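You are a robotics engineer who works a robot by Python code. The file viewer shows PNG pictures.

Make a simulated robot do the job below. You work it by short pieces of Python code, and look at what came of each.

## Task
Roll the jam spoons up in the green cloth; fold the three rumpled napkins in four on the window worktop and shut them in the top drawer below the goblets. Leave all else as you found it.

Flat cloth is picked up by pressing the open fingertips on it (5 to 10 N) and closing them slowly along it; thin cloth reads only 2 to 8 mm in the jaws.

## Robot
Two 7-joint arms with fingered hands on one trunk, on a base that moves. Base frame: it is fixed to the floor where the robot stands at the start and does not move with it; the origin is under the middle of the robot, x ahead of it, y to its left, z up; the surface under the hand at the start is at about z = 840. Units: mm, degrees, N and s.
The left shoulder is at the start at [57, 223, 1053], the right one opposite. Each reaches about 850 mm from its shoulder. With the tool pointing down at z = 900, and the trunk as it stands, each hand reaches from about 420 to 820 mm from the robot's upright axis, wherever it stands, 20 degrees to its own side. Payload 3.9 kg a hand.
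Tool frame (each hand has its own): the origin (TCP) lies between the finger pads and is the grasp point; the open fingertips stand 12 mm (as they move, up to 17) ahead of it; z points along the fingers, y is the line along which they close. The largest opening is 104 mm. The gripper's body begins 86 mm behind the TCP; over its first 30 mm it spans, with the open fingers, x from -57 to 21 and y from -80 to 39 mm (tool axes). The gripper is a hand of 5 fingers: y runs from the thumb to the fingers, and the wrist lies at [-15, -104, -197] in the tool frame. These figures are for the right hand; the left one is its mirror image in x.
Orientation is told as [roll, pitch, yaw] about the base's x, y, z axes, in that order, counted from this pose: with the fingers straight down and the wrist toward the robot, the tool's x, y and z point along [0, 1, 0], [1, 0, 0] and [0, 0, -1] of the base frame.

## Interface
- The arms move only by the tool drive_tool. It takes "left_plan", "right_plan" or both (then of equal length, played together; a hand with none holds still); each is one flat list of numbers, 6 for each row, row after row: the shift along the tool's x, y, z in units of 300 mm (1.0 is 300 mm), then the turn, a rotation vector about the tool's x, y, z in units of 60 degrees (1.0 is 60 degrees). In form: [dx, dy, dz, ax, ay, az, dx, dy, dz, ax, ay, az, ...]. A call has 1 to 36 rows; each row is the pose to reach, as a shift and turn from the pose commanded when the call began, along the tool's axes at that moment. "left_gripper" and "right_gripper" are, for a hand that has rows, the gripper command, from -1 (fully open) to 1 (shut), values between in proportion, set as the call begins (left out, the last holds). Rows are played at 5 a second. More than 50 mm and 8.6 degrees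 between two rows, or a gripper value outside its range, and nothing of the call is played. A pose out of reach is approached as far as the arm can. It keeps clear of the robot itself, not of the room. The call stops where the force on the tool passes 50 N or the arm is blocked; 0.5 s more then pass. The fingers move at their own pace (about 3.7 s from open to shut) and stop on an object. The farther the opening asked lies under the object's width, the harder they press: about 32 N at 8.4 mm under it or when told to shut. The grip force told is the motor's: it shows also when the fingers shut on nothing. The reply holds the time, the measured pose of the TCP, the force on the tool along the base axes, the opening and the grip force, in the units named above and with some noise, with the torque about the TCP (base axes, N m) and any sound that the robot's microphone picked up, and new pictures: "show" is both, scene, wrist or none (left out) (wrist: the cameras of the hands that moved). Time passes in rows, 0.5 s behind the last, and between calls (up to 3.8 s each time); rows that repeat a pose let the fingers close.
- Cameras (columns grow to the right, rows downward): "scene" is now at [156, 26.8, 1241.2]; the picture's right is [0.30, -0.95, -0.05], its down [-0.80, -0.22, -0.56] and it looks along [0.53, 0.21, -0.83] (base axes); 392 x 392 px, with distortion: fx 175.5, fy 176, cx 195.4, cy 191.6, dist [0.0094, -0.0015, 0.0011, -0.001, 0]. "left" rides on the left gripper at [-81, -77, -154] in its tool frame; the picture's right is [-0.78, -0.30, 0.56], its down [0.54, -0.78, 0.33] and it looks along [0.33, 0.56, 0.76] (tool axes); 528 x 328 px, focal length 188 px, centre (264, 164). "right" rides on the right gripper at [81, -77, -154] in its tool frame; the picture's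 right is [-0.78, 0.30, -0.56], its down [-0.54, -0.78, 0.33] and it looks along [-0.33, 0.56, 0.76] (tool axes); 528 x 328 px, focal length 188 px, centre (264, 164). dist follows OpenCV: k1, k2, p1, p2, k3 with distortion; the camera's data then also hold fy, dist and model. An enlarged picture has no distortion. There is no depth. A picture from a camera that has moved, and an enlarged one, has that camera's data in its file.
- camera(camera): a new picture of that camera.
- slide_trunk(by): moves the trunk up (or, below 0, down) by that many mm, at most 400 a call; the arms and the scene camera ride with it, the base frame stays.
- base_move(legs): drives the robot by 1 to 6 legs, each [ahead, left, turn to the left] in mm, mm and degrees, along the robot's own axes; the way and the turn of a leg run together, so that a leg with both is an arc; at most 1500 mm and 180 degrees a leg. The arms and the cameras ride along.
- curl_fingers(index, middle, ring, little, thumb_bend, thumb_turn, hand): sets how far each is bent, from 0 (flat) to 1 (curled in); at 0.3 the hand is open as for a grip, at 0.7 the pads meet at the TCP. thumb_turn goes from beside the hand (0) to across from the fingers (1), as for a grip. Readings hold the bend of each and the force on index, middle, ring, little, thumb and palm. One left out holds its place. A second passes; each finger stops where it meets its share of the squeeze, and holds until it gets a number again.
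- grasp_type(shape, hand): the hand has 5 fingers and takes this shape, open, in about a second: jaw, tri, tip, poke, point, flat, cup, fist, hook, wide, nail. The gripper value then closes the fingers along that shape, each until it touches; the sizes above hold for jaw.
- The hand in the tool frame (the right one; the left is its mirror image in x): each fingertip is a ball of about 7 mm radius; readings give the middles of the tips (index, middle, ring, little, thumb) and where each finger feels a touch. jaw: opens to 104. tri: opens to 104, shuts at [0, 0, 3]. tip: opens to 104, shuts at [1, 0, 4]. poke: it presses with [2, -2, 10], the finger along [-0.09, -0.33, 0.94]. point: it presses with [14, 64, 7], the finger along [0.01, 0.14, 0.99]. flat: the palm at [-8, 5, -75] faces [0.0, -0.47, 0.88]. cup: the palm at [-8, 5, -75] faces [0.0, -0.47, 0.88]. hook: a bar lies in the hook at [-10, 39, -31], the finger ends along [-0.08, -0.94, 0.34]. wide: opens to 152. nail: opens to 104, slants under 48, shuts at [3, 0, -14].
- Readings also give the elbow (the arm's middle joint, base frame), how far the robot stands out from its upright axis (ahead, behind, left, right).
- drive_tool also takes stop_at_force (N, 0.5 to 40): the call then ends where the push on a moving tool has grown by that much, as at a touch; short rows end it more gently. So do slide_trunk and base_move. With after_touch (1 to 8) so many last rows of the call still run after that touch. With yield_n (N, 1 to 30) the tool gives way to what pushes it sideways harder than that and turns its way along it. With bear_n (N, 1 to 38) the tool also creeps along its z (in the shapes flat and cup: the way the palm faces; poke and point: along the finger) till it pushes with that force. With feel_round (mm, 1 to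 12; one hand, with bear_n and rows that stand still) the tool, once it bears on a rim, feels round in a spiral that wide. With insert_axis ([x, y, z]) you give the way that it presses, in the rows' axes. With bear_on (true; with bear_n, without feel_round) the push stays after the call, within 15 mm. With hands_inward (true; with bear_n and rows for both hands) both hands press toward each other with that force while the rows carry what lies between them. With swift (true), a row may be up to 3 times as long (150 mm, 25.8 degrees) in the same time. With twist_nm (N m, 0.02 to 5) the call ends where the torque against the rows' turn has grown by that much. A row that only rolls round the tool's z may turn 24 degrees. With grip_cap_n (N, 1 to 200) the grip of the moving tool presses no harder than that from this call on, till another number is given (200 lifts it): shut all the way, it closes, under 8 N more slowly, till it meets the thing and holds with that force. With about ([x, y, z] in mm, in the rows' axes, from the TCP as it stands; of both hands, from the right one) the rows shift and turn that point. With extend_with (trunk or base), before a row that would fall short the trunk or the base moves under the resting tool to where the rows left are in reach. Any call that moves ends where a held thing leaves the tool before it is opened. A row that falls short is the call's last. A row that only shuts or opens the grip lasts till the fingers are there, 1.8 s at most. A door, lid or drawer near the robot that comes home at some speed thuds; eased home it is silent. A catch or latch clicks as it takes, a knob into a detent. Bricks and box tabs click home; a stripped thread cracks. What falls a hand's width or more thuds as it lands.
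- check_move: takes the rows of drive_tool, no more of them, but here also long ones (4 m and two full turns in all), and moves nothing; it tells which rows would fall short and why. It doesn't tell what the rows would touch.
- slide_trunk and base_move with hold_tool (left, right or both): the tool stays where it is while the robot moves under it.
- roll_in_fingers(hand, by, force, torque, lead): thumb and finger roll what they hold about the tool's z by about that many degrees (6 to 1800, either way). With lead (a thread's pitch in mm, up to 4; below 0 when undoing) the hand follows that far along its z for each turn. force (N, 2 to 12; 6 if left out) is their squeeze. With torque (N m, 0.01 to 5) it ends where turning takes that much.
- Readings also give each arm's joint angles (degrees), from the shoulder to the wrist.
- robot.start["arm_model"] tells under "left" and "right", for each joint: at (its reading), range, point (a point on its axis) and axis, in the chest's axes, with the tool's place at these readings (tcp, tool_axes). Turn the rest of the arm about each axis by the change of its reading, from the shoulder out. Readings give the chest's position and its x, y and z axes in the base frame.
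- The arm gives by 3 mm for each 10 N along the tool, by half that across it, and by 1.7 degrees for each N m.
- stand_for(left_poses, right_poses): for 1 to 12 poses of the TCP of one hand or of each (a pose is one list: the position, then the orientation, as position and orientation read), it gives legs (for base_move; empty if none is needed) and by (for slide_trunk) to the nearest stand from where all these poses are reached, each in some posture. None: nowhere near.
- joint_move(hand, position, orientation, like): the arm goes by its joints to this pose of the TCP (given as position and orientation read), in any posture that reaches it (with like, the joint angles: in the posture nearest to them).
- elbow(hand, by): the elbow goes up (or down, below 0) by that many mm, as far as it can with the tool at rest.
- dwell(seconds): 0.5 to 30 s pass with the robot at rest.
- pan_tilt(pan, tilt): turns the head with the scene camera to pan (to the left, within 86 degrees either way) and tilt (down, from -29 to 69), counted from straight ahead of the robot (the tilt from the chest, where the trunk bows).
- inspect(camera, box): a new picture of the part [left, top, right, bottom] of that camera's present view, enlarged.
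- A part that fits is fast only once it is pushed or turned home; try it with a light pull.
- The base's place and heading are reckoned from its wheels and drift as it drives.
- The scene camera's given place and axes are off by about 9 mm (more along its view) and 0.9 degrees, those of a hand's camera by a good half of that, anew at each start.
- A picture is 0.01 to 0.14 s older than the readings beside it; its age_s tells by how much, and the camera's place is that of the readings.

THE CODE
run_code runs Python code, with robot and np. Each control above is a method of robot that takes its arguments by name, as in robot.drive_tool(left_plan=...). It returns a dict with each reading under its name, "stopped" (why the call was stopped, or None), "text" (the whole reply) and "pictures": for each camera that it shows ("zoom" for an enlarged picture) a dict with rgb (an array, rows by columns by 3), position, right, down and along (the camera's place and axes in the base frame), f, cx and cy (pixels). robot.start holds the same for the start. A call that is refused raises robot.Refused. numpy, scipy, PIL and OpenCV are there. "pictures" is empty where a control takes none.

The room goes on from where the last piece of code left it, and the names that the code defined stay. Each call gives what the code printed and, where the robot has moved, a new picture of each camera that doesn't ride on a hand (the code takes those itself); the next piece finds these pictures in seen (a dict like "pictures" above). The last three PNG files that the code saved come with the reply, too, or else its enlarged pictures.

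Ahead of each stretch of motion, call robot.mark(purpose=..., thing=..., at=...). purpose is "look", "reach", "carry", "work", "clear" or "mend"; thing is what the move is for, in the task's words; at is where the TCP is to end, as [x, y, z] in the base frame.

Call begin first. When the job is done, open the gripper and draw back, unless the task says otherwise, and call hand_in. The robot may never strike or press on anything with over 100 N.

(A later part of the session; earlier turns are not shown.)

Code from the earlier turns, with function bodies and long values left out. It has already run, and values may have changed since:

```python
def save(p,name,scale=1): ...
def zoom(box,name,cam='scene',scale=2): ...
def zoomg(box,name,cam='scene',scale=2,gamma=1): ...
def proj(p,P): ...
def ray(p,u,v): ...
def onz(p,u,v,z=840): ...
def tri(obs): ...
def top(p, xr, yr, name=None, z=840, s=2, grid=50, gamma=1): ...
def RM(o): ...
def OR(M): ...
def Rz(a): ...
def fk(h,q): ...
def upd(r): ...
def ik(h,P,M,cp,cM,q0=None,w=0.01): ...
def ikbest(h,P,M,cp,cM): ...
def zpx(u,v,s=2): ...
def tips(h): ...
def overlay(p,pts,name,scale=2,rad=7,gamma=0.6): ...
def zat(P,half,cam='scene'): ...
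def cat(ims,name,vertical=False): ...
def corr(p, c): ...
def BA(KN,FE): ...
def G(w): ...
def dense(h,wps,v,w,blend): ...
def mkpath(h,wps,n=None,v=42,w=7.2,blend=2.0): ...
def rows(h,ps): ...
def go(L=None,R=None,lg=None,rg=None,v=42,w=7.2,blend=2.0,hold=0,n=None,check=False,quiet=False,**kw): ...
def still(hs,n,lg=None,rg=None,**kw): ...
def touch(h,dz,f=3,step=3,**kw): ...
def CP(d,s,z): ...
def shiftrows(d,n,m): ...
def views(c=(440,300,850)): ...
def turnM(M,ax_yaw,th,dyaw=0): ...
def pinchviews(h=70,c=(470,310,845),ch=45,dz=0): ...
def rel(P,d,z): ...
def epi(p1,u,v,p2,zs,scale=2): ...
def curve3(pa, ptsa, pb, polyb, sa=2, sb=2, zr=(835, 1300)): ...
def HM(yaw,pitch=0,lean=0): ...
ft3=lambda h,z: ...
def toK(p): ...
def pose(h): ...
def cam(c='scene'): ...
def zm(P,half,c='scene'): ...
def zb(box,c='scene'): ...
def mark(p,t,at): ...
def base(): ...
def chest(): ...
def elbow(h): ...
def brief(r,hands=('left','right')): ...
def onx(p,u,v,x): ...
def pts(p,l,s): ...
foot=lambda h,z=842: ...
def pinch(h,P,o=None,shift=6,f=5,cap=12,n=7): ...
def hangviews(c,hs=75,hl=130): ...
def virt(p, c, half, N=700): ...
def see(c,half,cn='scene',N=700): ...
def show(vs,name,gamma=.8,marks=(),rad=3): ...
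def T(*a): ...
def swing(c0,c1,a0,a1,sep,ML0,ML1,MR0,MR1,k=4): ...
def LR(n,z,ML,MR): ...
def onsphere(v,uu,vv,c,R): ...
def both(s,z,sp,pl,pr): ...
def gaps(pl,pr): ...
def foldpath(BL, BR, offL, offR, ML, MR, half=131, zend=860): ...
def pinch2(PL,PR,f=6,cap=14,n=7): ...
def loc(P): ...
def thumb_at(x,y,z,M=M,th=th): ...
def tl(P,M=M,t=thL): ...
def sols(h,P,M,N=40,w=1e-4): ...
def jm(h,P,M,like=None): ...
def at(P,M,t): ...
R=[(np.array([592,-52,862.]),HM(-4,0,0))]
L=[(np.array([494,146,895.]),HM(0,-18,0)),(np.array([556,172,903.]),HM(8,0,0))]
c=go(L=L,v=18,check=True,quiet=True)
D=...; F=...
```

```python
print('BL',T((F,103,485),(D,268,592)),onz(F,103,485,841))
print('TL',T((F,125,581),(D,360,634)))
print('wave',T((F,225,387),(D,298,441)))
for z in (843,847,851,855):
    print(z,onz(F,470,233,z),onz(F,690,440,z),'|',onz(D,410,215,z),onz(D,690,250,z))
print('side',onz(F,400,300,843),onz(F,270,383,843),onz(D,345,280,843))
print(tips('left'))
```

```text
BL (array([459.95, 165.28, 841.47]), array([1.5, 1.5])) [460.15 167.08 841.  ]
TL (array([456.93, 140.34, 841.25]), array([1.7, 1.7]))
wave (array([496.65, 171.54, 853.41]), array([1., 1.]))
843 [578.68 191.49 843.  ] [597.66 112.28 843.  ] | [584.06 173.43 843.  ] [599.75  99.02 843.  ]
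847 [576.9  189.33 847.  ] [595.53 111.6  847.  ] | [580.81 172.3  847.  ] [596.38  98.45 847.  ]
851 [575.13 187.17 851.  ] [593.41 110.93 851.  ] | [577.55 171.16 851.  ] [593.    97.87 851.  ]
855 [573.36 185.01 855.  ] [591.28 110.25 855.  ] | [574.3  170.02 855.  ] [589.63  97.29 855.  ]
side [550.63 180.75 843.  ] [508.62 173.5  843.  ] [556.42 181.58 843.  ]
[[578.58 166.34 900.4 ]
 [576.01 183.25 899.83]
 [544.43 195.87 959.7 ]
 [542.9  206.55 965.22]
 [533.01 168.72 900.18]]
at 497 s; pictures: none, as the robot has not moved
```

```python
mark('reach','purple napkin',[570,166,854])
L=[(np.array([569,167,880.]),HM(12,0,0)),(np.array([570,166,855.]),HM(12,0,0))]
c=go(L=L,v=14,check=True,quiet=True)
if 'every row' in c['text']:
    r=go(L=L,v=14,lg=G(25))
    r=still(['left'],3,bear_n=3)
    F=see([570,166,850],45,'left'); show([F],'a.png',0.6)
    print(tips('left'))
    r=still(['left'],7,lg=1,bear_n=3,grip_cap_n=14)
    F=see([570,166,850],45,'left'); D=see([570,166,850],60); show([F,D],'b.png',0.6)
    print(tips('left'))
```

```text
6 rows; every row is in reach
left fingertips at the last pose, as now bent (base frame): [[-247.0, 563.0, 850.0], [-264.0, 557.0, 850.0], [-269.0, 524.0, 911.0], [-279.0, 519.0, 917.0], [-240.0, 518.0, 851.0]]
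t 498.5 stopped: None
  left [570.04 166.51 854.5 ] [ 0.1  0.  12.1] F [-0.07 -0.49  0.3 ] w 24.6 gf 0.1 gap 40.5 elbow [ 338.  434. 1074.]
t 499.3 stopped: None
  left [570.1 166.2 853.2] [ 0.   0.  12.1] F [-0.29 -0.56  2.6 ] w 24.6 gf 0.0 gap 39.8 elbow [ 338.  434. 1074.]
[[590.45 161.87 848.9 ]
 [588.25 179.3  849.2 ]
 [558.71 189.74 909.  ]
 [554.68 199.92 915.2 ]
 [550.62 161.62 850.  ]]
t 502.6 stopped: None
  left [569.88 166.13 854.3 ] [ 0.1  0.  12.1] F [-0.23 -0.88  3.1 ] w 0.0 gf 14.1 gap 16.9 elbow [ 338.  434. 1074.]
[[575.66 158.28 849.88]
 [573.34 174.35 849.51]
 [560.62 189.29 919.14]
 [555.99 200.87 924.46]
 [559.9  164.51 850.1 ]]
at 503 s; pictures: scene, a.png, b.png
```

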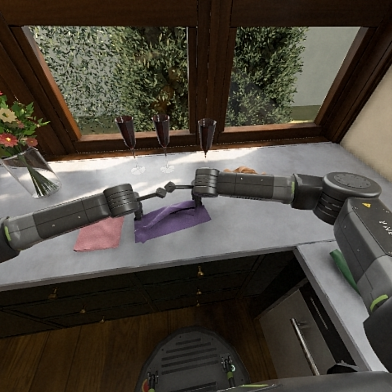

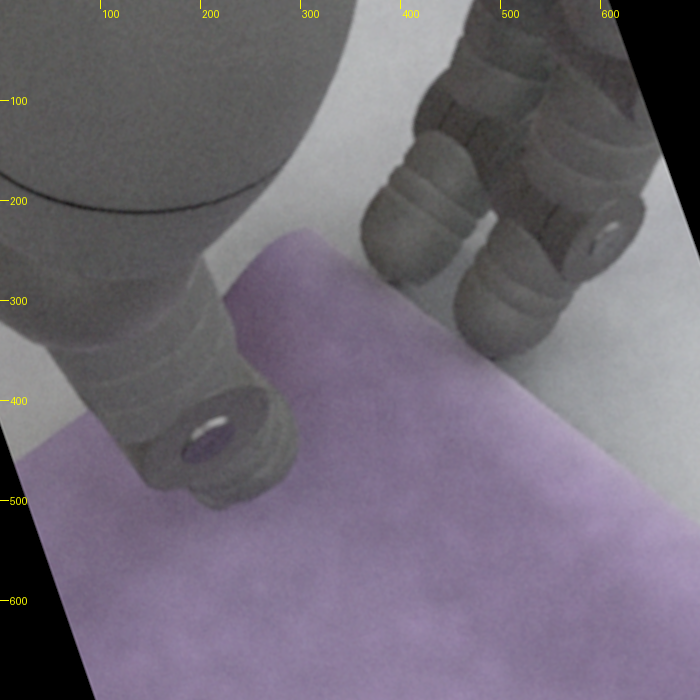

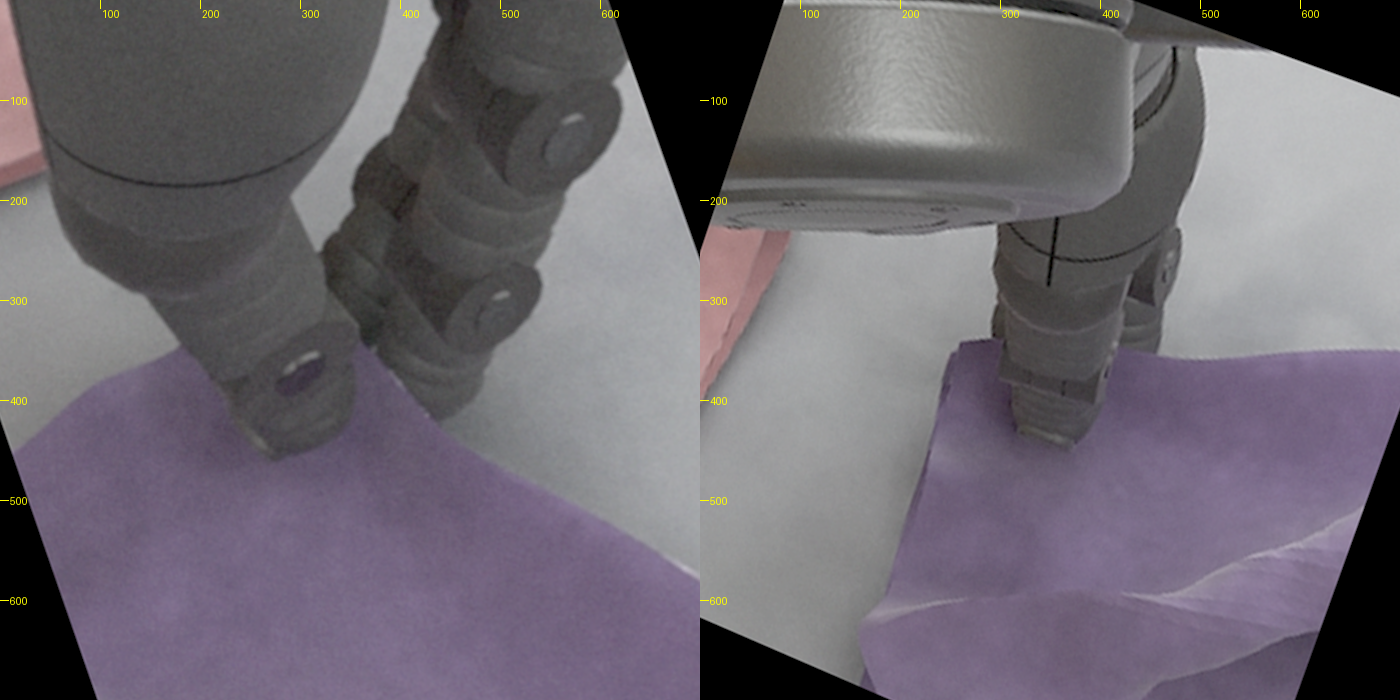

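```python
mark('work','purple napkin',[540,-70,1000])
L=[(np.array([562,163,900.]),HM(4,0,-3)),(np.array([530,152,1000.]),HM(0,0,-6))]
R=[(np.array([577,-58,905.]),HM(-1,0,3)),(np.array([530,-73,1005.]),HM(0,0,6))]
c=go(L=L,R=R,v=24,check=True,quiet=True)
if 'every row' in c['text']:
    r=go(L=L,R=R,v=24,hold=2)
    v=see([530,40,920],190)
    show([v],'a.png',0.7)
    show([cam('left'),cam('right')],'c.png',0.7)
    F=see([530,-40,920],110,'left'); B=see([530,120,920],110,'right'); show([F,B],'b.png',0.6)
else: print(c['text'])
```

```text
9 rows; every row is in reach
left fingertips at the last pose, as now bent (base frame): [[-219.0, 508.0, 996.0], [-235.0, 506.0, 994.0], [-259.0, 493.0, 1062.0], [-271.0, 490.0, 1066.0], [-226.0, 492.0, 996.0]]
right fingertips at the last pose, as now bent (base frame): [[-15.0, 537.0, 1001.0], [4.0, 540.0, 998.0], [27.0, 535.0, 1067.0], [40.0, 535.0, 1071.0], [-4.0, 529.0, 1000.0]]
t 504.9 stopped: None
  left [530.47 152.54 999.4 ] [-5.9  0.3  0.1] F [-0.36 -1.06  0.1 ] w 0.0 gf 13.8 gap 16.9 elbow [ 327.  468. 1136.]
  right [ 530.3   -73.15 1004.1 ] [6.  0.  0.3] F [0.52 0.12 0.  ] w 0.0 gf 13.7 gap 12.6 elbow [ 321. -392. 1162.]
at 506 s; pictures: scene, a.png, c.png, b.png
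```

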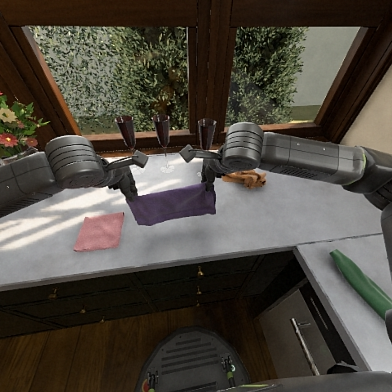

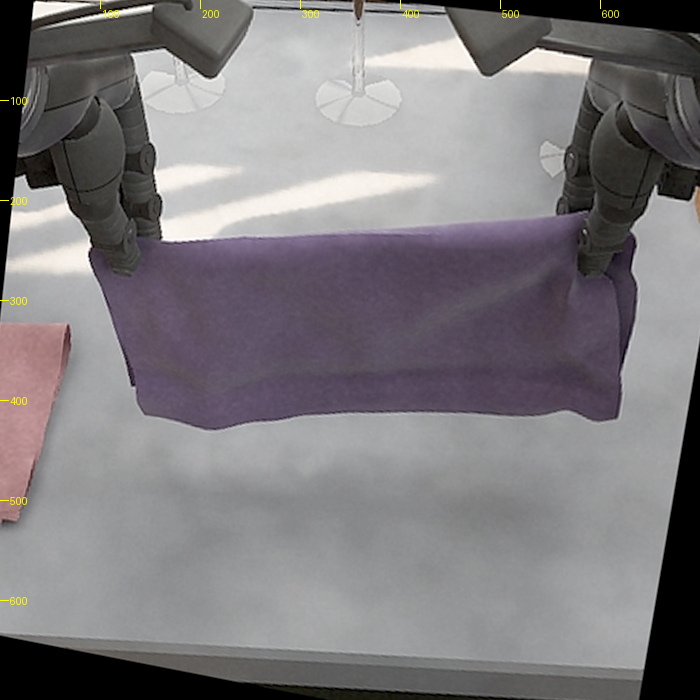

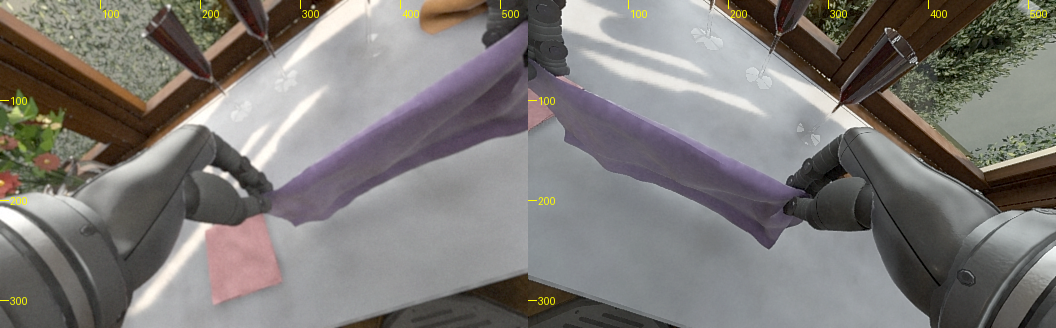

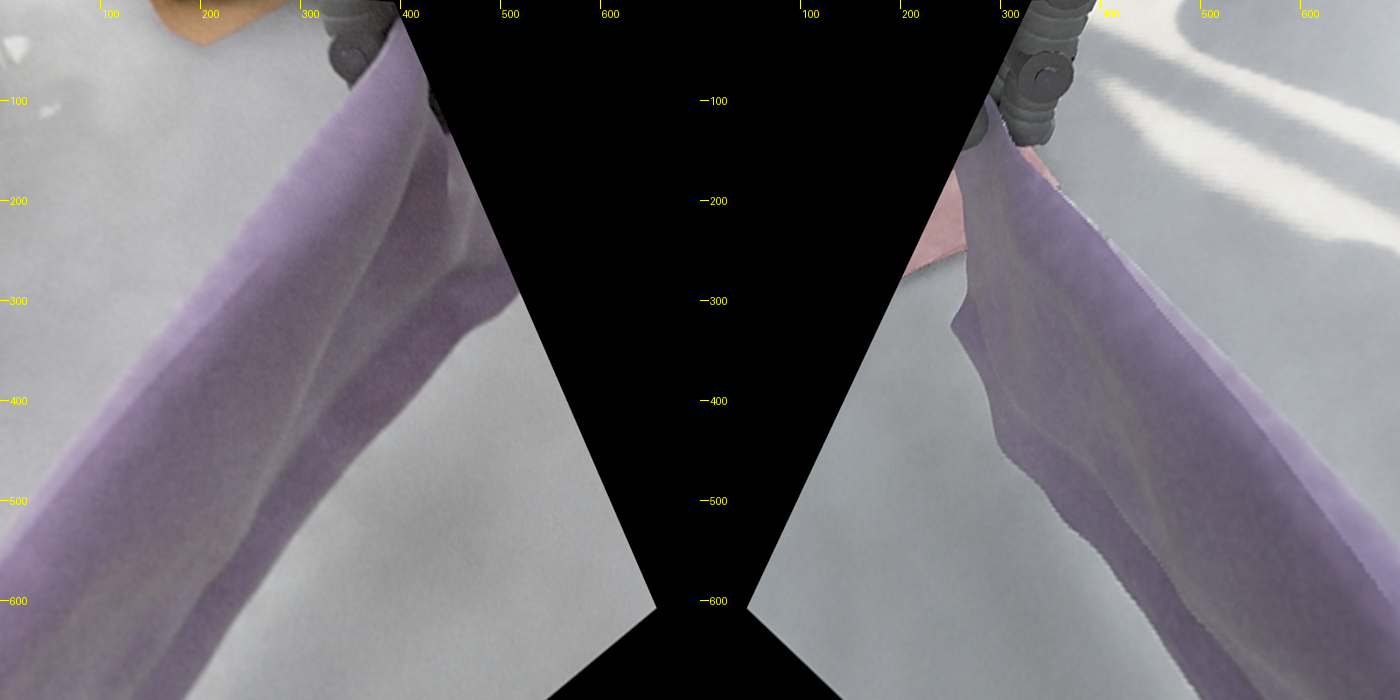

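```python
print('near-left corner',T((v,142,412),(B,252,325)))
for X in (500,515,530):
    def onx(p,u,vv,X):
        a=onz(p,u,vv,900); b=onz(p,u,vv,800); t=(X-a[0])/(b[0]-a[0]); return a+t*(b-a)
    print(X,onx(v,142,412,X),onx(v,132,385,X),onx(v,618,418,X),onx(v,400,411,X),onx(v,622,372,X))
yc=-25
def LRp(X,z,pt,ln=6,sep=226,yc=yc,dz=4):
    return (np.array([X,yc+sep/2,z]),HM(0,pt,-ln)),(np.array([X,yc-sep/2,z+dz]),HM(0,pt,ln))
W=[LRp(428,990,16),LRp(425,968,18),LRp(462,938,18),LRp(572,860,12)]
L=[w[0] for w in W]; R=[w[1] for w in W]
c=go(L=L,R=R,v=28,check=True)
for nm,hs in (('swap',[('right',[555,-25,856],HM(90,0,0)),('left',[455,-25,855],HM(-90,0,12)),('right',[555,-290,861],HM(90,0,0)),('left',[455,-290,861],HM(-90,0,12)),('right',[555,-100,985],HM(90,0,0)),('left',[455,-100,985],HM(-90,0,12))]),
              ('orig',[('left',[555,-25,856],HM(-90,0,0)),('right',[455,-25,855],HM(90,0,-12)),('left',[555,-220,861],HM(-90,0,0)),('right',[455,-220,861],HM(90,0,-12))])):
    for h,P,M in hs:
        print(nm,h,P,ikbest(h,np.array(P,float),M,*chest()))
```

```text
near-left corner (array([512.  , 159.04, 886.49]), array([5.4, 5.4]))
500 [500.   151.78 896.48] [500.   153.6  920.26] [ 500.   -103.93  907.3 ] [500.    11.59 906.23] [500.   -98.65 946.02]
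515 [515.   157.35 875.93] [515.   159.25 900.74] [ 515.   -109.35  887.22] [515.    11.13 886.1 ] [ 515.   -103.85  927.6 ]
530 [530.   162.92 855.38] [530.   164.9  881.21] [ 530.   -114.78  867.13] [530.    10.67 865.97] [ 530.   -109.05  909.18]
14 rows; every row is in reach
left fingertips at the last pose, as now bent (base frame): [[-161.0, 558.0, 856.0], [-177.0, 556.0, 854.0], [-203.0, 557.0, 923.0], [-215.0, 554.0, 927.0], [-168.0, 543.0, 859.0]]
right fingertips at the last pose, as now bent (base frame): [[43.0, 587.0, 861.0], [63.0, 590.0, 858.0], [83.0, 599.0, 927.0], [96.0, 600.0, 931.0], [54.0, 579.0, 862.0]]
swap right [555, -25, 856] (array([ 67.45,  28.31, -68.06,  77.61,  94.24, -68.78, -50.75]), np.float64(0.0016003038151432213), array([ 338.58, -324.97, 1041.21]), np.float64(46.222550042080584))
swap left [455, -25, 855] (array([ 64.42,  22.91, -76.76, 105.  ,  62.73, -59.14, -15.63]), np.float64(0.0004474516699836112), array([ 347.85,  369.75, 1018.82]), np.float64(38.99833768909819))
swap right [555, -290, 861] (array([ 66.91,  50.65, -63.57,  64.54, 109.72, -82.75, -83.14]), np.float64(0.002264816944465241), array([ 268.96, -427.25, 1072.89]), np.float64(32.252775170186766))
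swap left [455, -290, 861] (array([ 75.9 , -21.  , -89.99,  58.57,  68.14, -46.49, -11.24]), np.float64(11.093914694928635), array([ 356.9 ,  123.98, 1074.97]), np.float64(2.0000000007931504))
swap right [555, -100, 985] (array([ 82.59,  39.15, -69.88,  81.76, 108.34, -78.15, -50.3 ]), np.float64(0.0016298839718985466), array([ 329.08, -378.17, 1121.34]), np.float64(36.85000442321967))
swap left [455, -100, 985] (array([ 88.04,  11.  , -81.26,  98.84,  77.19, -60.87,  -4.45]), np.float64(0.0009044177356914872), array([ 397.24,  302.78, 1137.91]), np.float64(34.003994092496676))
orig left [555, -25, 856] (array([ 70.37,  12.32, -72.29,  69.25,  88.65, -64.23, -41.47]), np.float64(0.0011565529478515149), array([ 374.87,  311.16, 1043.8 ]), np.float64(35.31915686123285))
orig right [455, -25, 855] (array([ 59.27,  42.62, -69.65, 113.16,  74.  , -58.04, -31.47]), np.float64(0.0015862460918112027), array([ 281.49, -393.44, 1027.27]), np.float64(30.84112327653898))
orig left [555, -220, 861] (array([ 80.65, -21.  , -89.94,  31.03, 106.57, -52.24, -46.97]), np.float64(11.298678149488707), array([ 363.09,  123.91, 1098.96]), np.float64(2.0000000006340883))
orig right [455, -220, 861] (array([ 52.06,  69.15, -59.98, 108.49, 102.2 , -57.56, -67.49]), np.float64(0.011645121022168343), array([ 172.32, -484.31, 1082.44]), np.float64(35.50824800337904))
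at 506 s; pictures: scene
```

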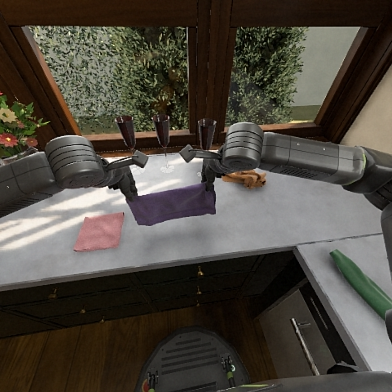

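```python
mark('work','purple napkin',[572,-138,864])
r=go(L=L,R=R,v=28)
v=see([520,-20,850],190)
show([v],'a.png',0.7)
show([cam('left'),cam('right')],'c.png',0.7)
```

```text
t 508.7 stopped: None
  left [572.72  86.77 860.3 ] [-6.2 12.  -0.4] F [-0.51 -0.73  0.4 ] w 0.0 gf 13.8 gap 16.9 elbow [ 363.  389. 1077.]
  right [ 572.19 -138.57  864.2 ] [ 5.9 12.1 -0.3] F [ 0.37 -0.26  0.6 ] w 0.0 gf 13.7 gap 14.0 elbow [ 309. -399. 1107.]
at 509 s; pictures: scene, a.png, c.png
```

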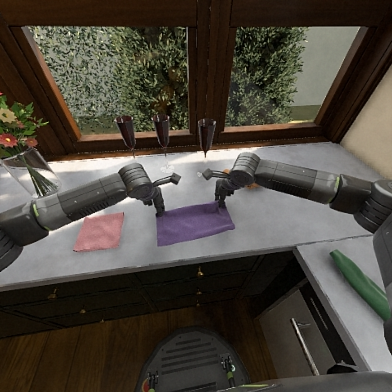

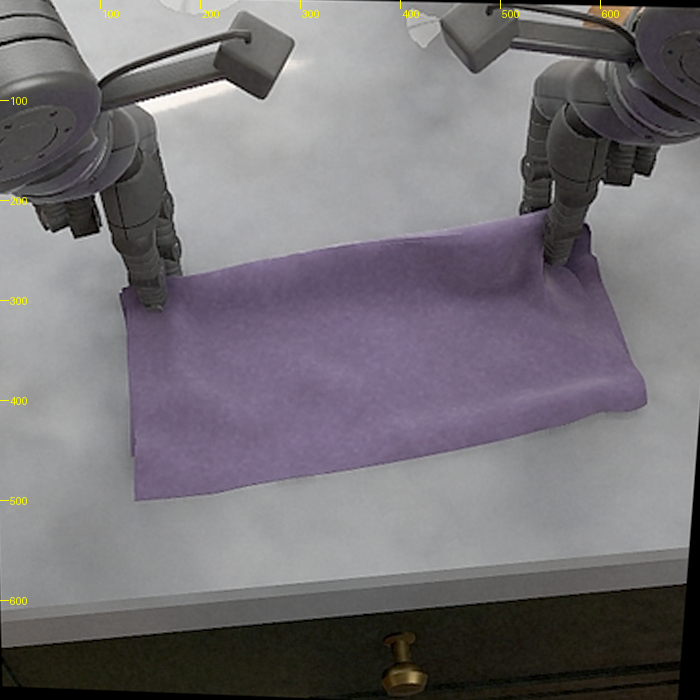

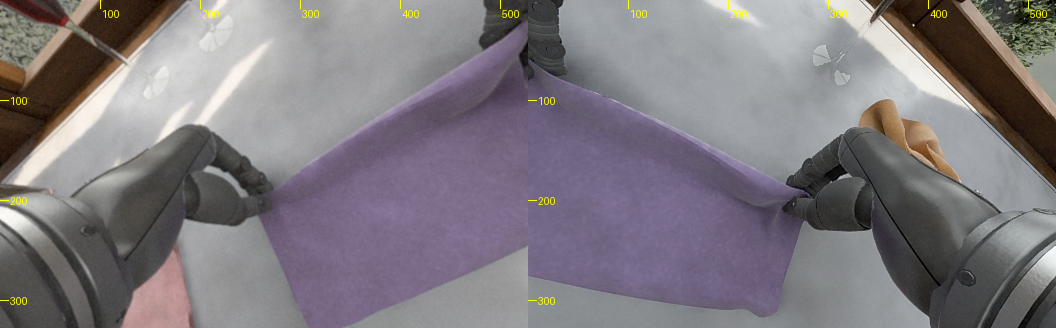

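```python
p=cam('scene')
top(p,(400,640),(-200,150),'a.png',842,2.6,20,0.7)
B=see([490,-130,845],70,'right'); A=see([490,-130,845],70); show([A,B],'b.png',0.6)
```

```text
at 509 s; pictures: a.png, b.png
```

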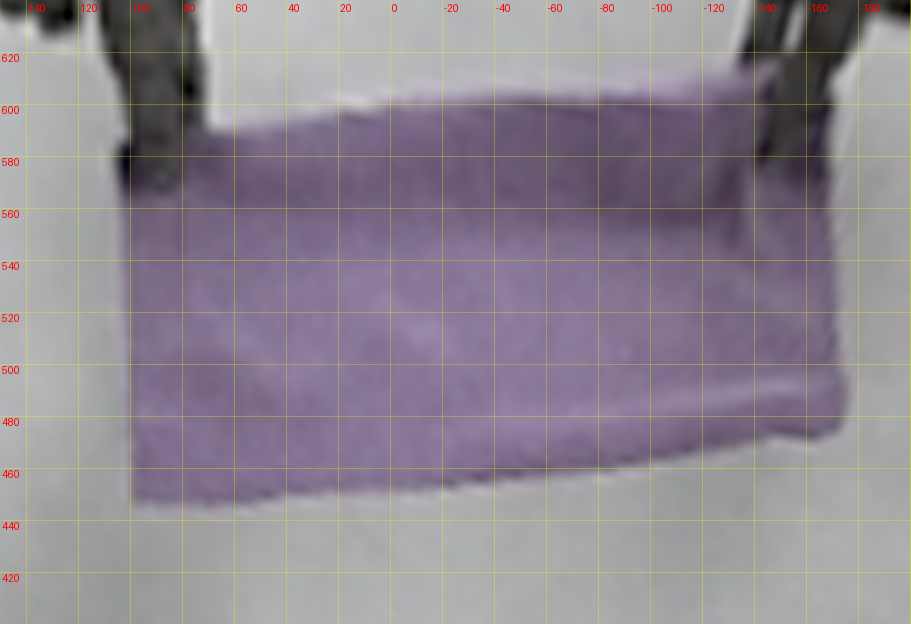

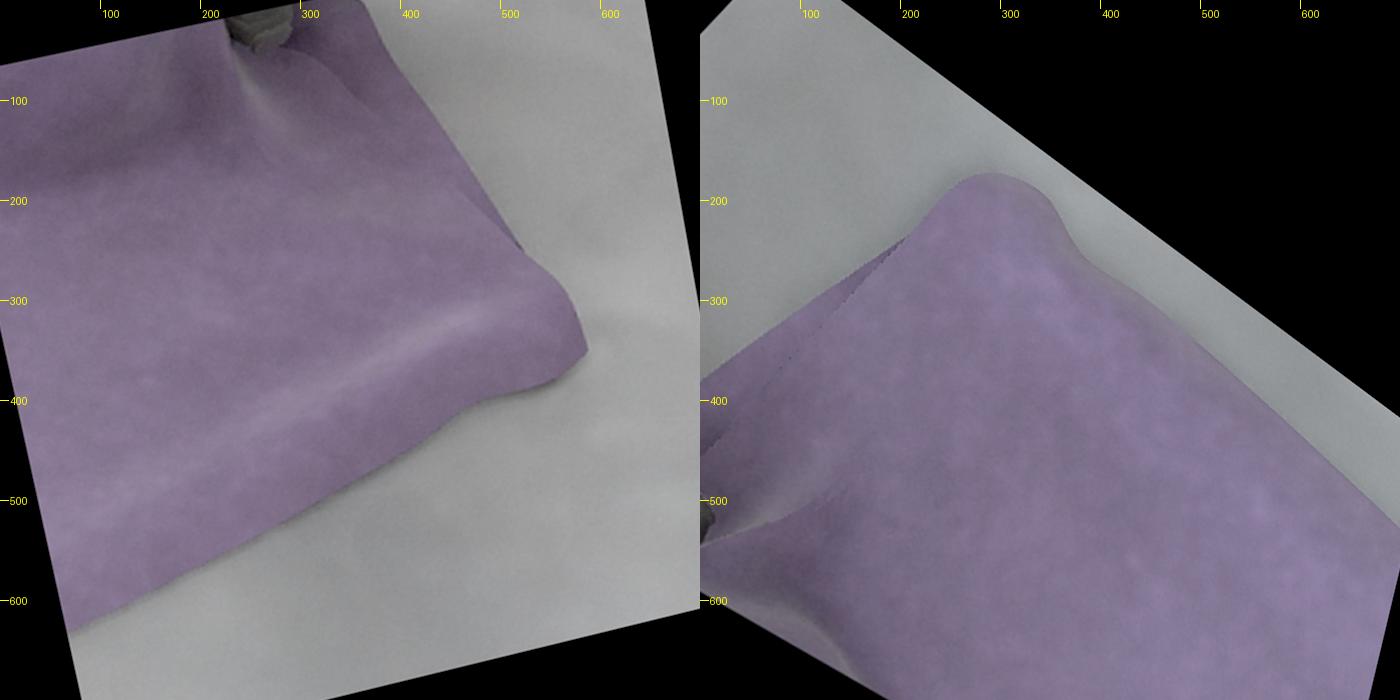

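```python
mark('clear','purple napkin',[580,-138,900])
pl,Ml=pose('left'); pr,Mr=pose('right')
r=go(L=[(pl+[8,0,-1],None)],R=[(pr+[10,0,-3],None)],n=4,lg=G(18),rg=G(18))
mark('reach','purple napkin',[572,-45,915])
L=[(pl+[10,0,40],HM(0,8,-6)),(np.array([520,60,925.]),HM(-50,0,4)),(np.array([486,-25,915.]),HM(-90,0,12))]
R=[(pr+[12,0,42],HM(0,8,6)),(np.array([585,-125,925.]),HM(50,0,5)),(np.array([576,-45,915.]),HM(90,0,4))]
c=go(L=L,R=R,v=30,check=True)
```

```text
t 510.2 stopped: None
  left [579.89  86.72 859.7 ] [-6.2 11.9 -0.3] F [-0.19 -0.58  0.3 ] w 19.4 gf 0.0 gap 35.2 elbow [ 364.  386. 1077.]
  right [ 582.45 -138.27  861.  ] [ 5.9 12.  -0.3] F [ 0.49 -0.07  0.4 ] w 19.2 gf 0.2 gap 33.9 elbow [ 313. -394. 1105.]
17 rows; every row is in reach
left fingertips at the last pose, as now bent (base frame): [[-30.0, 479.0, 909.0], [-32.0, 497.0, 912.0], [-55.0, 496.0, 975.0], [-58.0, 506.0, 983.0], [-63.0, 483.0, 912.0]]
right fingertips at the last pose, as now bent (base frame): [[-54.0, 564.0, 912.0], [-57.0, 582.0, 911.0], [-37.0, 605.0, 970.0], [-38.0, 617.0, 975.0], [-23.0, 578.0, 913.0]]
at 510 s; pictures: scene
```

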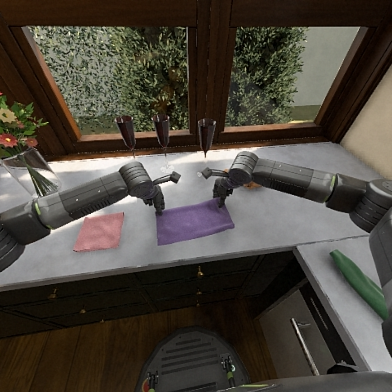

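```python
r=go(L=L,R=R,v=30,lg=G(32),rg=G(32))
p=cam('scene')
top(p,(400,640),(-200,150),'a.png',842,2.6,20,0.7)
l=cam('left'); r_=cam('right')
top(l,(400,640),(-200,150),'b.png',843,2.6,20,0.7)
top(r_,(400,640),(-200,150),'c.png',843,2.6,20,0.7)
print(tips('left'),tips('right'))
```

```text
t 514.8 stopped: None
  left [486.35 -24.41 915.  ] [ 12.2   0.  -89.6] F [-0.64 -0.21  0.3 ] w 32.4 gf 0.0 gap 46.7 elbow [ 378.  373. 1113.]
  right [575.21 -44.91 915.5 ] [ 3.8 -0.2 90.2] F [ 0.55 -0.38  0.4 ] w 32.4 gf 0.1 gap 48.4 elbow [ 356. -327. 1099.]
[[478.61 -47.86 908.99]
 [496.11 -47.34 913.19]
 [499.29 -16.62 973.67]
 [507.8  -16.46 983.08]
 [486.71  -2.01 912.14]] [[566.17 -21.53 911.97]
 [584.35 -22.86 910.96]
 [603.18 -52.4  969.54]
 [615.89 -53.17 973.71]
 [575.43 -69.   912.9 ]]
at 515 s; pictures: scene, a.png, b.png, c.png
```

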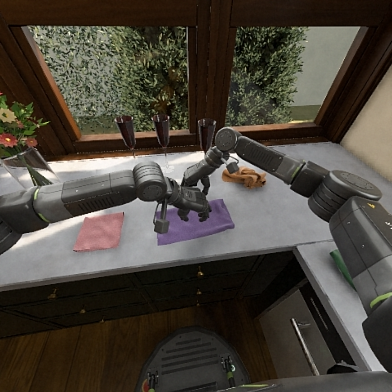

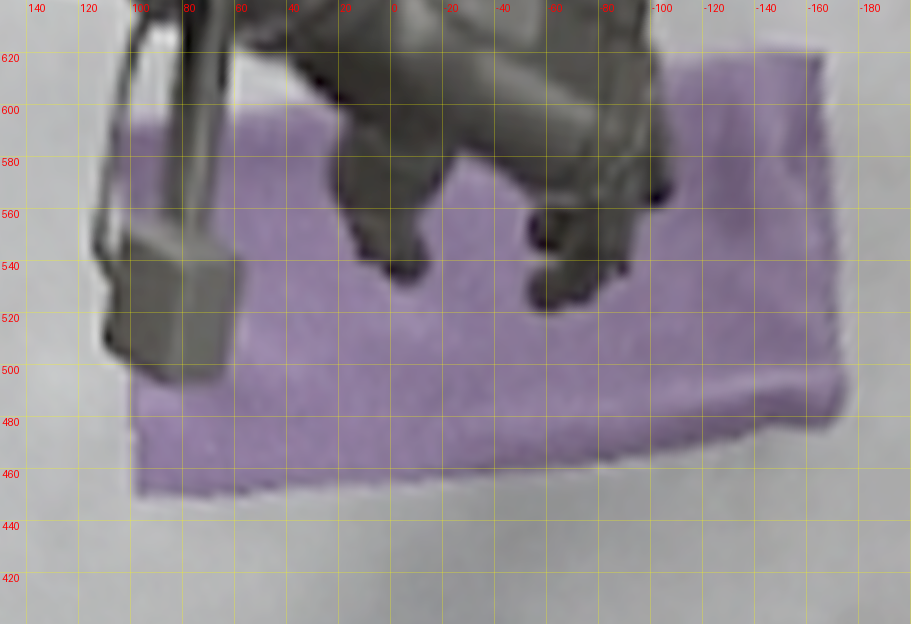

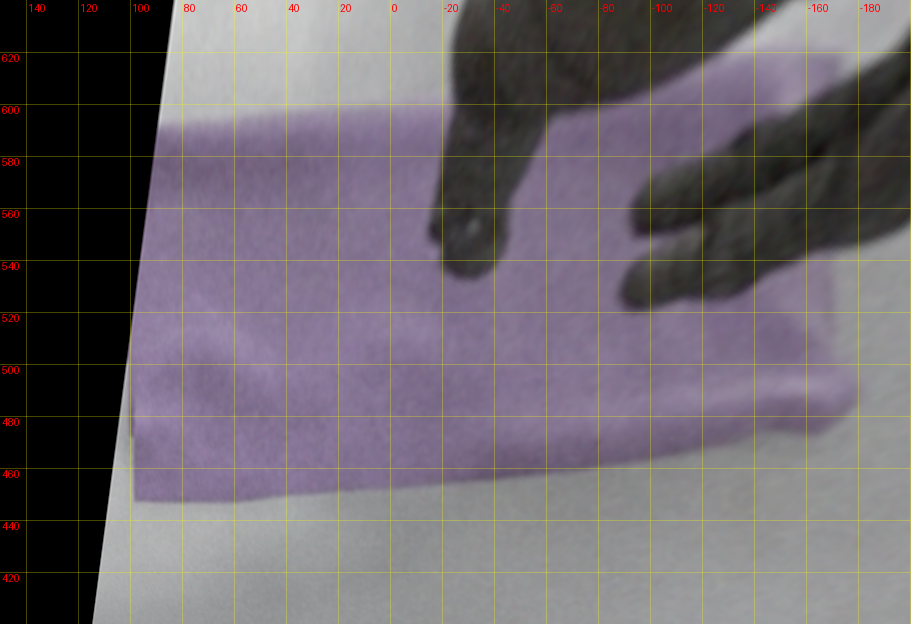

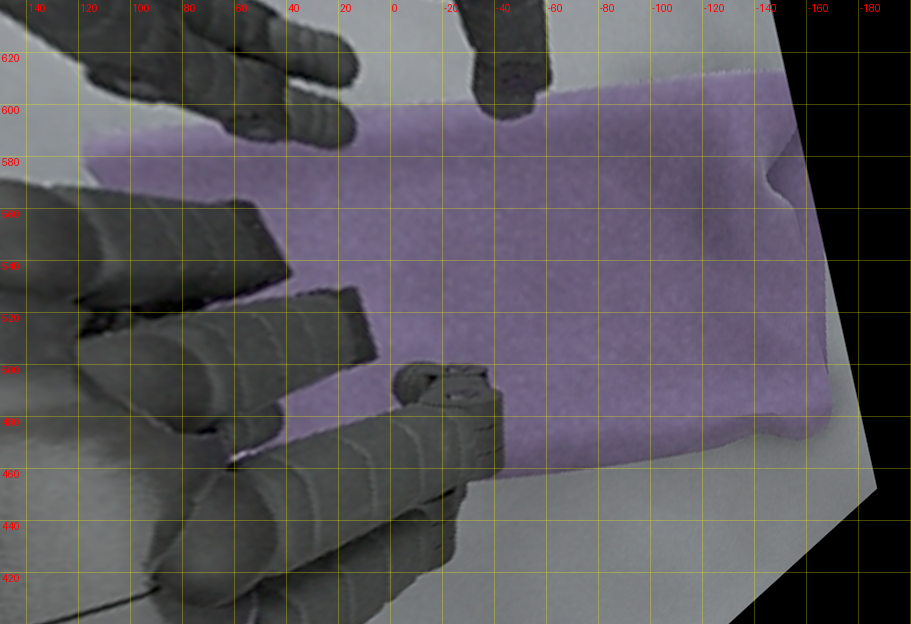

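```python
import dis
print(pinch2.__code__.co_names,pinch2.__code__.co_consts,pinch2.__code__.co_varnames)
PL=np.array([494,-34,856.]); PR=np.array([581,-29,856.])
L=[(PL+[0,0,22],HM(-87,0,12)),(PL,HM(-87,0,12))]
R=[(PR+[0,0,22],HM(93,0,4)),(PR,HM(93,0,4))]
c=go(L=L,R=R,v=16,check=True)
```

```text
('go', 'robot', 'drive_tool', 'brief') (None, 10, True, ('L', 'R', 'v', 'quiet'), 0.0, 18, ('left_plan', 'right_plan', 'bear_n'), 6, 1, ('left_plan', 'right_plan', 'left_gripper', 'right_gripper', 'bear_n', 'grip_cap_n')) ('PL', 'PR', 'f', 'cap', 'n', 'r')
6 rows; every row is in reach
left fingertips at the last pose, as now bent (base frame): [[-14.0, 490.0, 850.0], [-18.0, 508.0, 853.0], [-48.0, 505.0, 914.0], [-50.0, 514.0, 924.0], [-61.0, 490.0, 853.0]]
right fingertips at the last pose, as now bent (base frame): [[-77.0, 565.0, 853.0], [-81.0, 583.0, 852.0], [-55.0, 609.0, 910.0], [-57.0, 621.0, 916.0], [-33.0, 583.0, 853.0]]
at 515 s; pictures: scene
```

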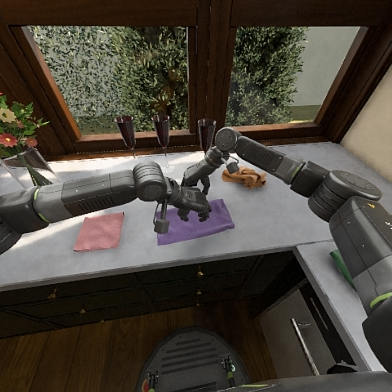

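```python
mark('reach','purple napkin',list(PR))
def press2(L,R,f=6,cap=14,v=16):
    r=go(L=L,R=R,v=v,quiet=True)
    r=robot.drive_tool(left_plan=[0.0]*18,right_plan=[0.0]*18,bear_n=f); brief(r)
    r=robot.drive_tool(left_plan=[0.0]*42,right_plan=[0.0]*42,left_gripper=1,right_gripper=1,bear_n=f,grip_cap_n=cap); brief(r)
    return r
r=press2(L,R)
F=see(PL,60,'left'); B=see(PR,60,'right'); show([F,B],'b.png',0.6)
v=see([520,-30,850],170); show([v],'a.png',0.7)
print(tips('left'),tips('right'))
```

```text
t 517.5 stopped: None
  left [494.15 -34.56 854.5 ] [ 12.   -0.2 -87.4] F [-0.95 -0.26  4.1 ] w 33.5 gf 0.0 gap 44.5 elbow [ 374.  359. 1078.]
  right [580.48 -27.7  852.2 ] [ 4.  -0.1 92.8] F [ 0.04 -1.12  6.8 ] w 32.9 gf 0.1 gap 48.4 elbow [ 361. -298. 1072.]
t 521.2 stopped: None
  left [495.26 -33.91 854.8 ] [ 12.2  -0.1 -87.4] F [ 0.33 -1.16  5.4 ] w 0.0 gf 14.0 gap 13.4 elbow [ 375.  358. 1078.]
  right [580.62 -27.41 853.2 ] [ 4.  -0.1 92.7] F [0.34 0.25 7.8 ] w 0.0 gf 14.1 gap 17.2 elbow [ 361. -298. 1072.]
[[488.3  -34.24 850.12]
 [506.43 -35.01 851.68]
 [505.72 -28.01 923.51]
 [516.14 -26.72 931.91]
 [496.41 -23.66 851.55]] [[570.68 -25.77 849.88]
 [586.97 -25.61 849.04]
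 [610.42 -31.32 916.38]
 [622.64 -31.56 920.24]
 [580.84 -39.61 849.49]]
at 521 s; pictures: scene, b.png, a.png
```

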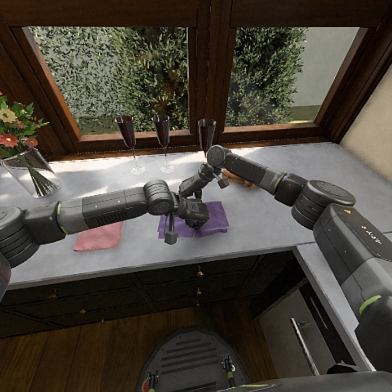

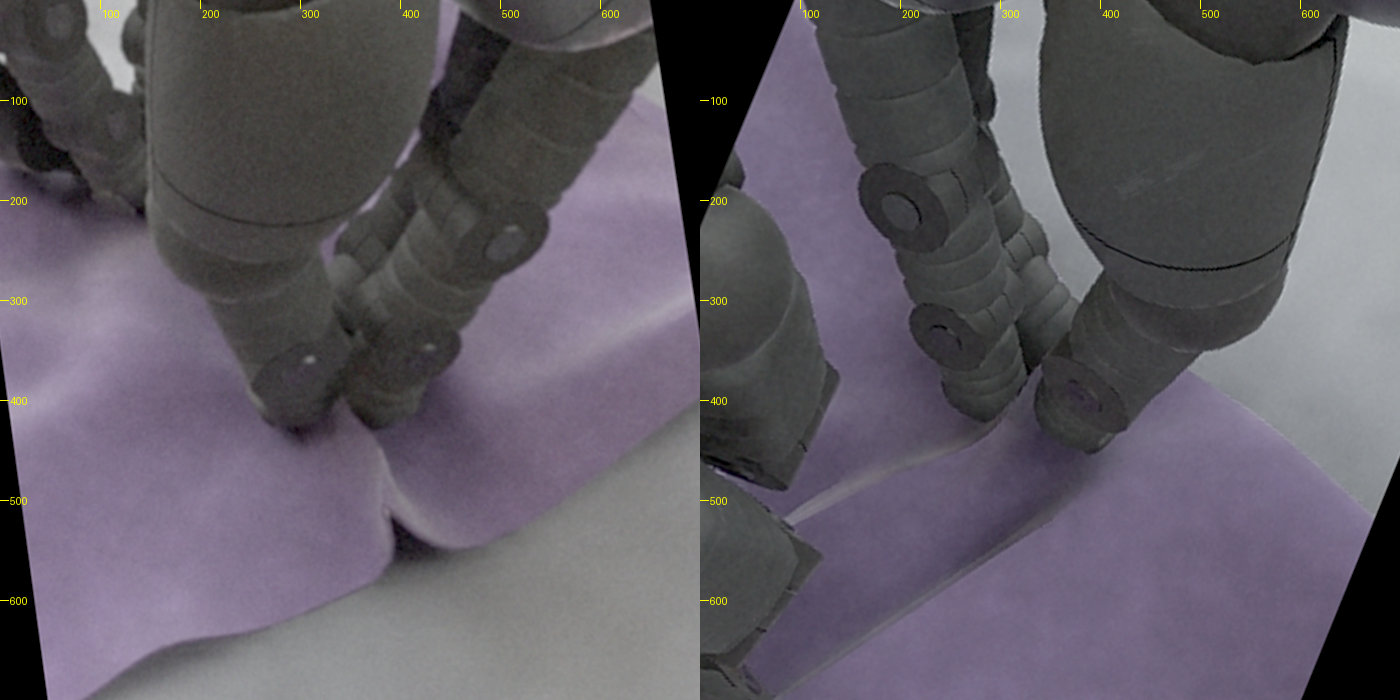

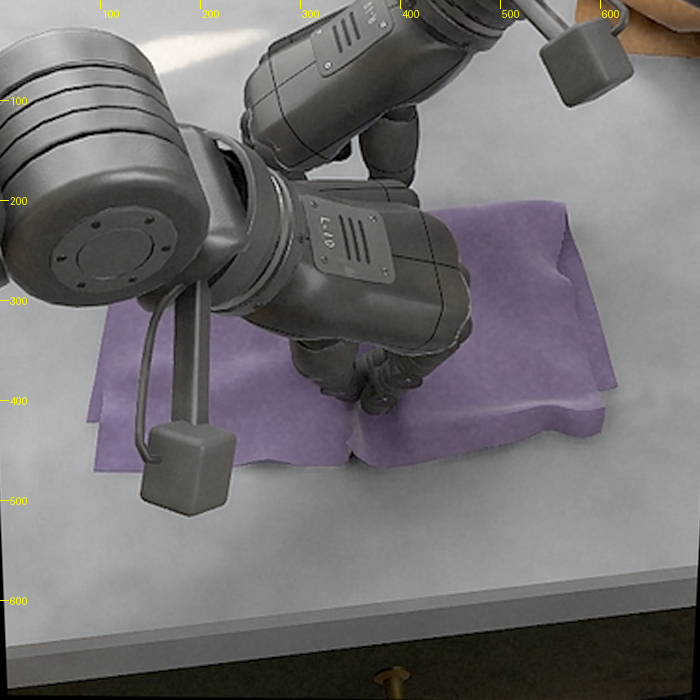

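```python
mark('work','purple napkin',[548,-105,985])
dX=86
def W2(Xn,Y,z,yaw=0):
    return (np.array([Xn,Y-3,z+1.]),HM(-90+yaw,0,12)),(np.array([Xn+dX,Y+2,z]),HM(90+yaw,0,4))
W=[W2(492,-34,890,2),W2(470,-70,985,0)]
L=[w[0] for w in W]; R=[w[1] for w in W]
c=go(L=L,R=R,v=26,check=True,quiet=True)
if 'every row' in c['text']:
    r=go(L=L,R=R,v=26,hold=1)
    v=see([510,-70,910],150); show([v],'a.png',0.7)
    F=see([500,-70,920],100,'left'); B=see([540,-70,920],100,'right'); show([F,B],'b.png',0.6)
else: print(c['text'])
```

```text
8 rows; every row is in reach
left fingertips at the last pose, as now bent (base frame): [[5.0, 469.0, 978.0], [4.0, 487.0, 980.0], [-2.0, 487.0, 1051.0], [-5.0, 497.0, 1060.0], [-6.0, 476.0, 979.0]]
right fingertips at the last pose, as now bent (base frame): [[-13.0, 550.0, 978.0], [-16.0, 566.0, 977.0], [-12.0, 590.0, 1045.0], [-13.0, 602.0, 1049.0], [-1.0, 561.0, 978.0]]
t 523.2 stopped: None
  left [470.49 -73.62 982.7 ] [ 11.5   0.2 -89.6] F [ 0.19 -0.74  0.1 ] w 0.0 gf 14.2 gap 12.3 elbow [ 394.  328. 1148.]
  right [555.84 -69.95 981.5 ] [ 3.9 -0.1 90.4] F [0.21 0.07 0.2 ] w 0.0 gf 14.0 gap 17.2 elbow [ 346. -355. 1129.]
at 524 s; pictures: scene, a.png, b.png
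```

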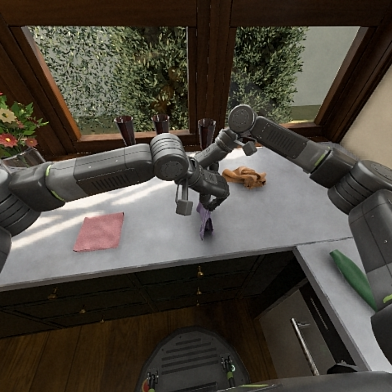

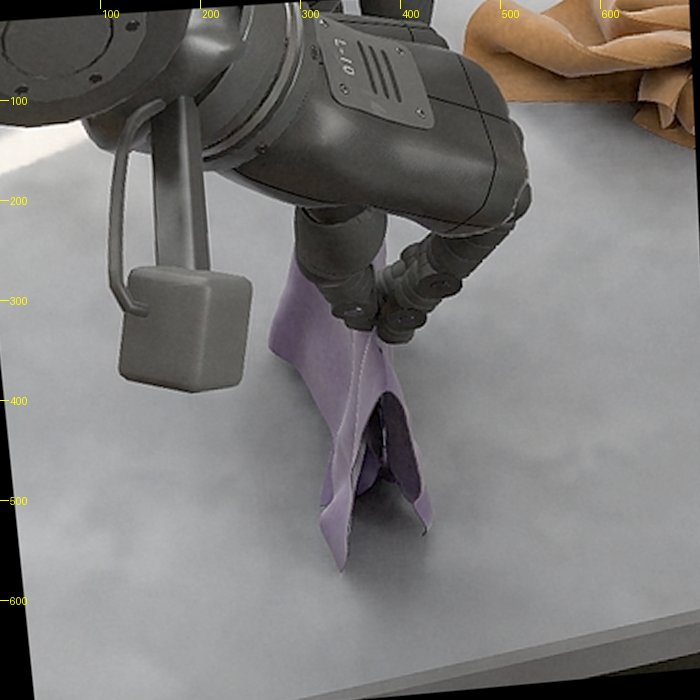

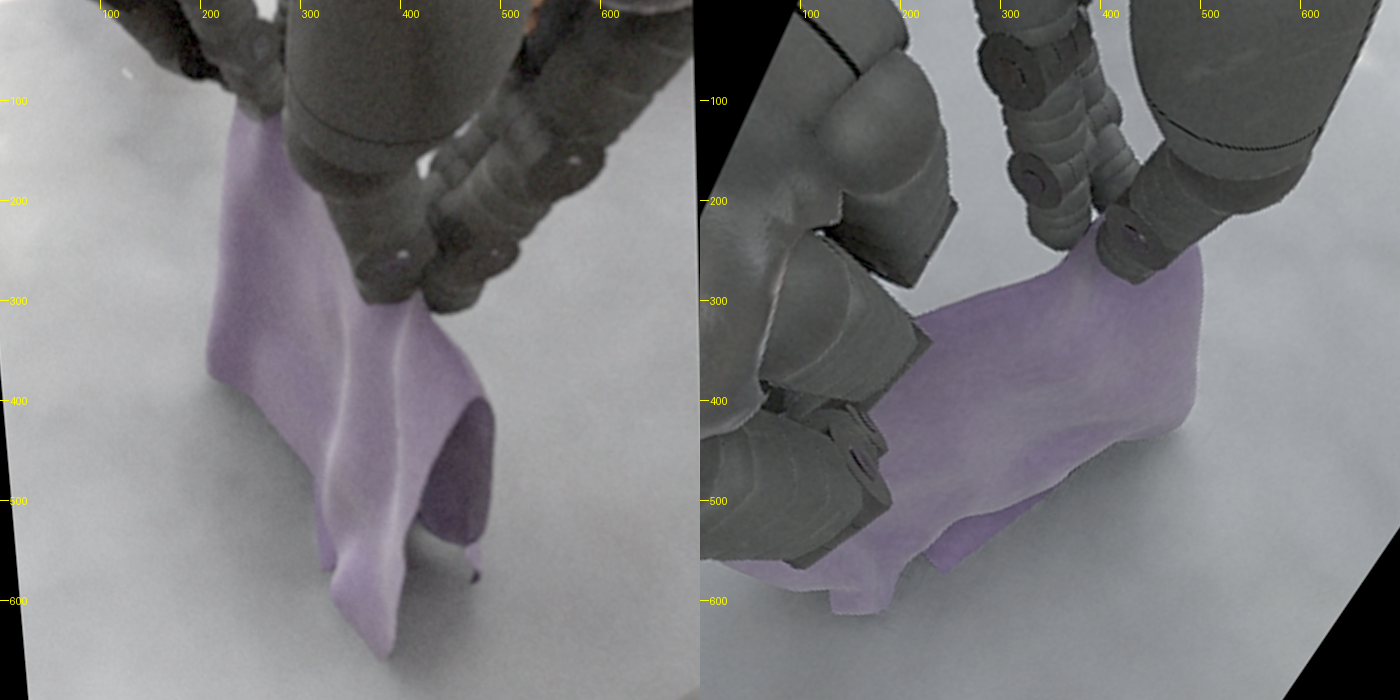

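```python
def W3(Xn,Y,z,yaw=0,pt=0):
    return (np.array([Xn,Y-2,z+1.]),HM(-90+yaw,pt,12)),(np.array([Xn+dX,Y+2,z]),HM(90+yaw,0,4))
for Ye,pt in ((-266,0),(-266,-10),(-255,0),(-245,0)):
    W=[W3(458,Ye+160,968),W3(456,Ye+112,940,0,pt/2),W3(456,Ye,861,0,pt)]
    L=[w[0] for w in W]; R=[w[1] for w in W]
    c=go(L=L,R=R,v=26,check=True,quiet=True)
    print(Ye,pt,c['text'][:300].split('\n')[0])
```

```text
11 rows; every row is in reach
left fingertips at the last pose, as now bent (base frame): [[199.0, 483.0, 857.0], [198.0, 501.0, 859.0], [193.0, 500.0, 932.0], [190.0, 510.0, 939.0], [190.0, 491.0, 858.0]]
right fingertips at the last pose, as now bent (base frame): [[181.0, 563.0, 858.0], [179.0, 580.0, 857.0], [181.0, 604.0, 925.0], [182.0, 616.0, 929.0], [194.0, 574.0, 858.0]]
-266 0 every row is in reach
11 rows; every row is in reach
left fingertips at the last pose, as now bent (base frame): [[200.0, 483.0, 857.0], [199.0, 501.0, 859.0], [181.0, 498.0, 930.0], [177.0, 508.0, 937.0], [190.0, 491.0, 857.0]]
right fingertips at the last pose, as now bent (base frame): [[181.0, 563.0, 858.0], [179.0, 580.0, 857.0], [181.0, 604.0, 925.0], [182.0, 616.0, 929.0], [194.0, 574.0, 858.0]]
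-266 -10 every row is in reach
11 rows; every row is in reach
left fingertips at the last pose, as now bent (base frame): [[188.0, 481.0, 857.0], [187.0, 499.0, 859.0], [182.0, 498.0, 932.0], [179.0, 509.0, 939.0], [179.0, 489.0, 858.0]]
right fingertips at the last pose, as now bent (base frame): [[170.0, 562.0, 858.0], [168.0, 579.0, 857.0], [170.0, 602.0, 925.0], [171.0, 615.0, 929.0], [183.0, 573.0, 858.0]]
-255 0 every row is in reach
11 rows; every row is in reach
left fingertips at the last pose, as now bent (base frame): [[178.0, 480.0, 857.0], [177.0, 498.0, 859.0], [172.0, 497.0, 932.0], [169.0, 507.0, 939.0], [169.0, 488.0, 858.0]]
right fingertips at the last pose, as now bent (base frame): [[161.0, 561.0, 858.0], [158.0, 577.0, 857.0], [161.0, 601.0, 925.0], [161.0, 613.0, 929.0], [173.0, 571.0, 858.0]]
-245 0 every row is in reach
at 524 s; pictures: scene
```

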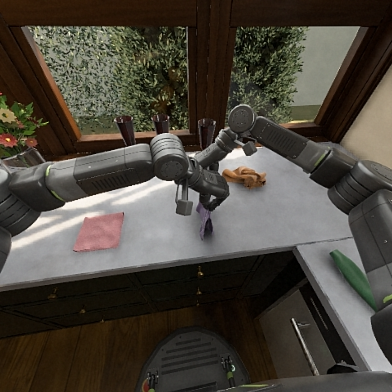

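```python
Ye=-268
mark('work','purple napkin',[542,Ye,861])
W=[W3(460,Ye+160,968),W3(458,Ye+112,940),W3(458,Ye,861)]
L=[w[0] for w in W]; R=[w[1] for w in W]
c=go(L=L,R=R,v=26,check=True,quiet=True)
if 'every row' in c['text']:
    r=go(L=L,R=R,v=26)
    v=see([500,-200,850],130); show([v],'a.png',0.7)
    F=see([500,-210,850],100,'left'); B=see([520,-230,850],100,'right'); show([F,B],'b.png',0.6)
```

```text
11 rows; every row is in reach
left fingertips at the last pose, as now bent (base frame): [[200.0, 485.0, 857.0], [200.0, 503.0, 859.0], [195.0, 502.0, 932.0], [191.0, 512.0, 939.0], [191.0, 493.0, 858.0]]
right fingertips at the last pose, as now bent (base frame): [[183.0, 566.0, 858.0], [181.0, 583.0, 857.0], [183.0, 606.0, 925.0], [183.0, 619.0, 929.0], [196.0, 577.0, 858.0]]
t 526.8 stopped: None
  left [ 458.22 -270.34  861.9 ] [ 12.    0.2 -90.1] F [-0.   -0.71  0.2 ] w 0.0 gf 13.9 gap 12.3 elbow [ 363.  130. 1086.]
  right [ 543.26 -266.72  861.6 ] [ 4.   0.2 89.9] F [0.31 0.06 0.6 ] w 0.0 gf 13.8 gap 17.2 elbow [ 275. -427. 1085.]
at 527 s; pictures: scene, a.png, b.png
```

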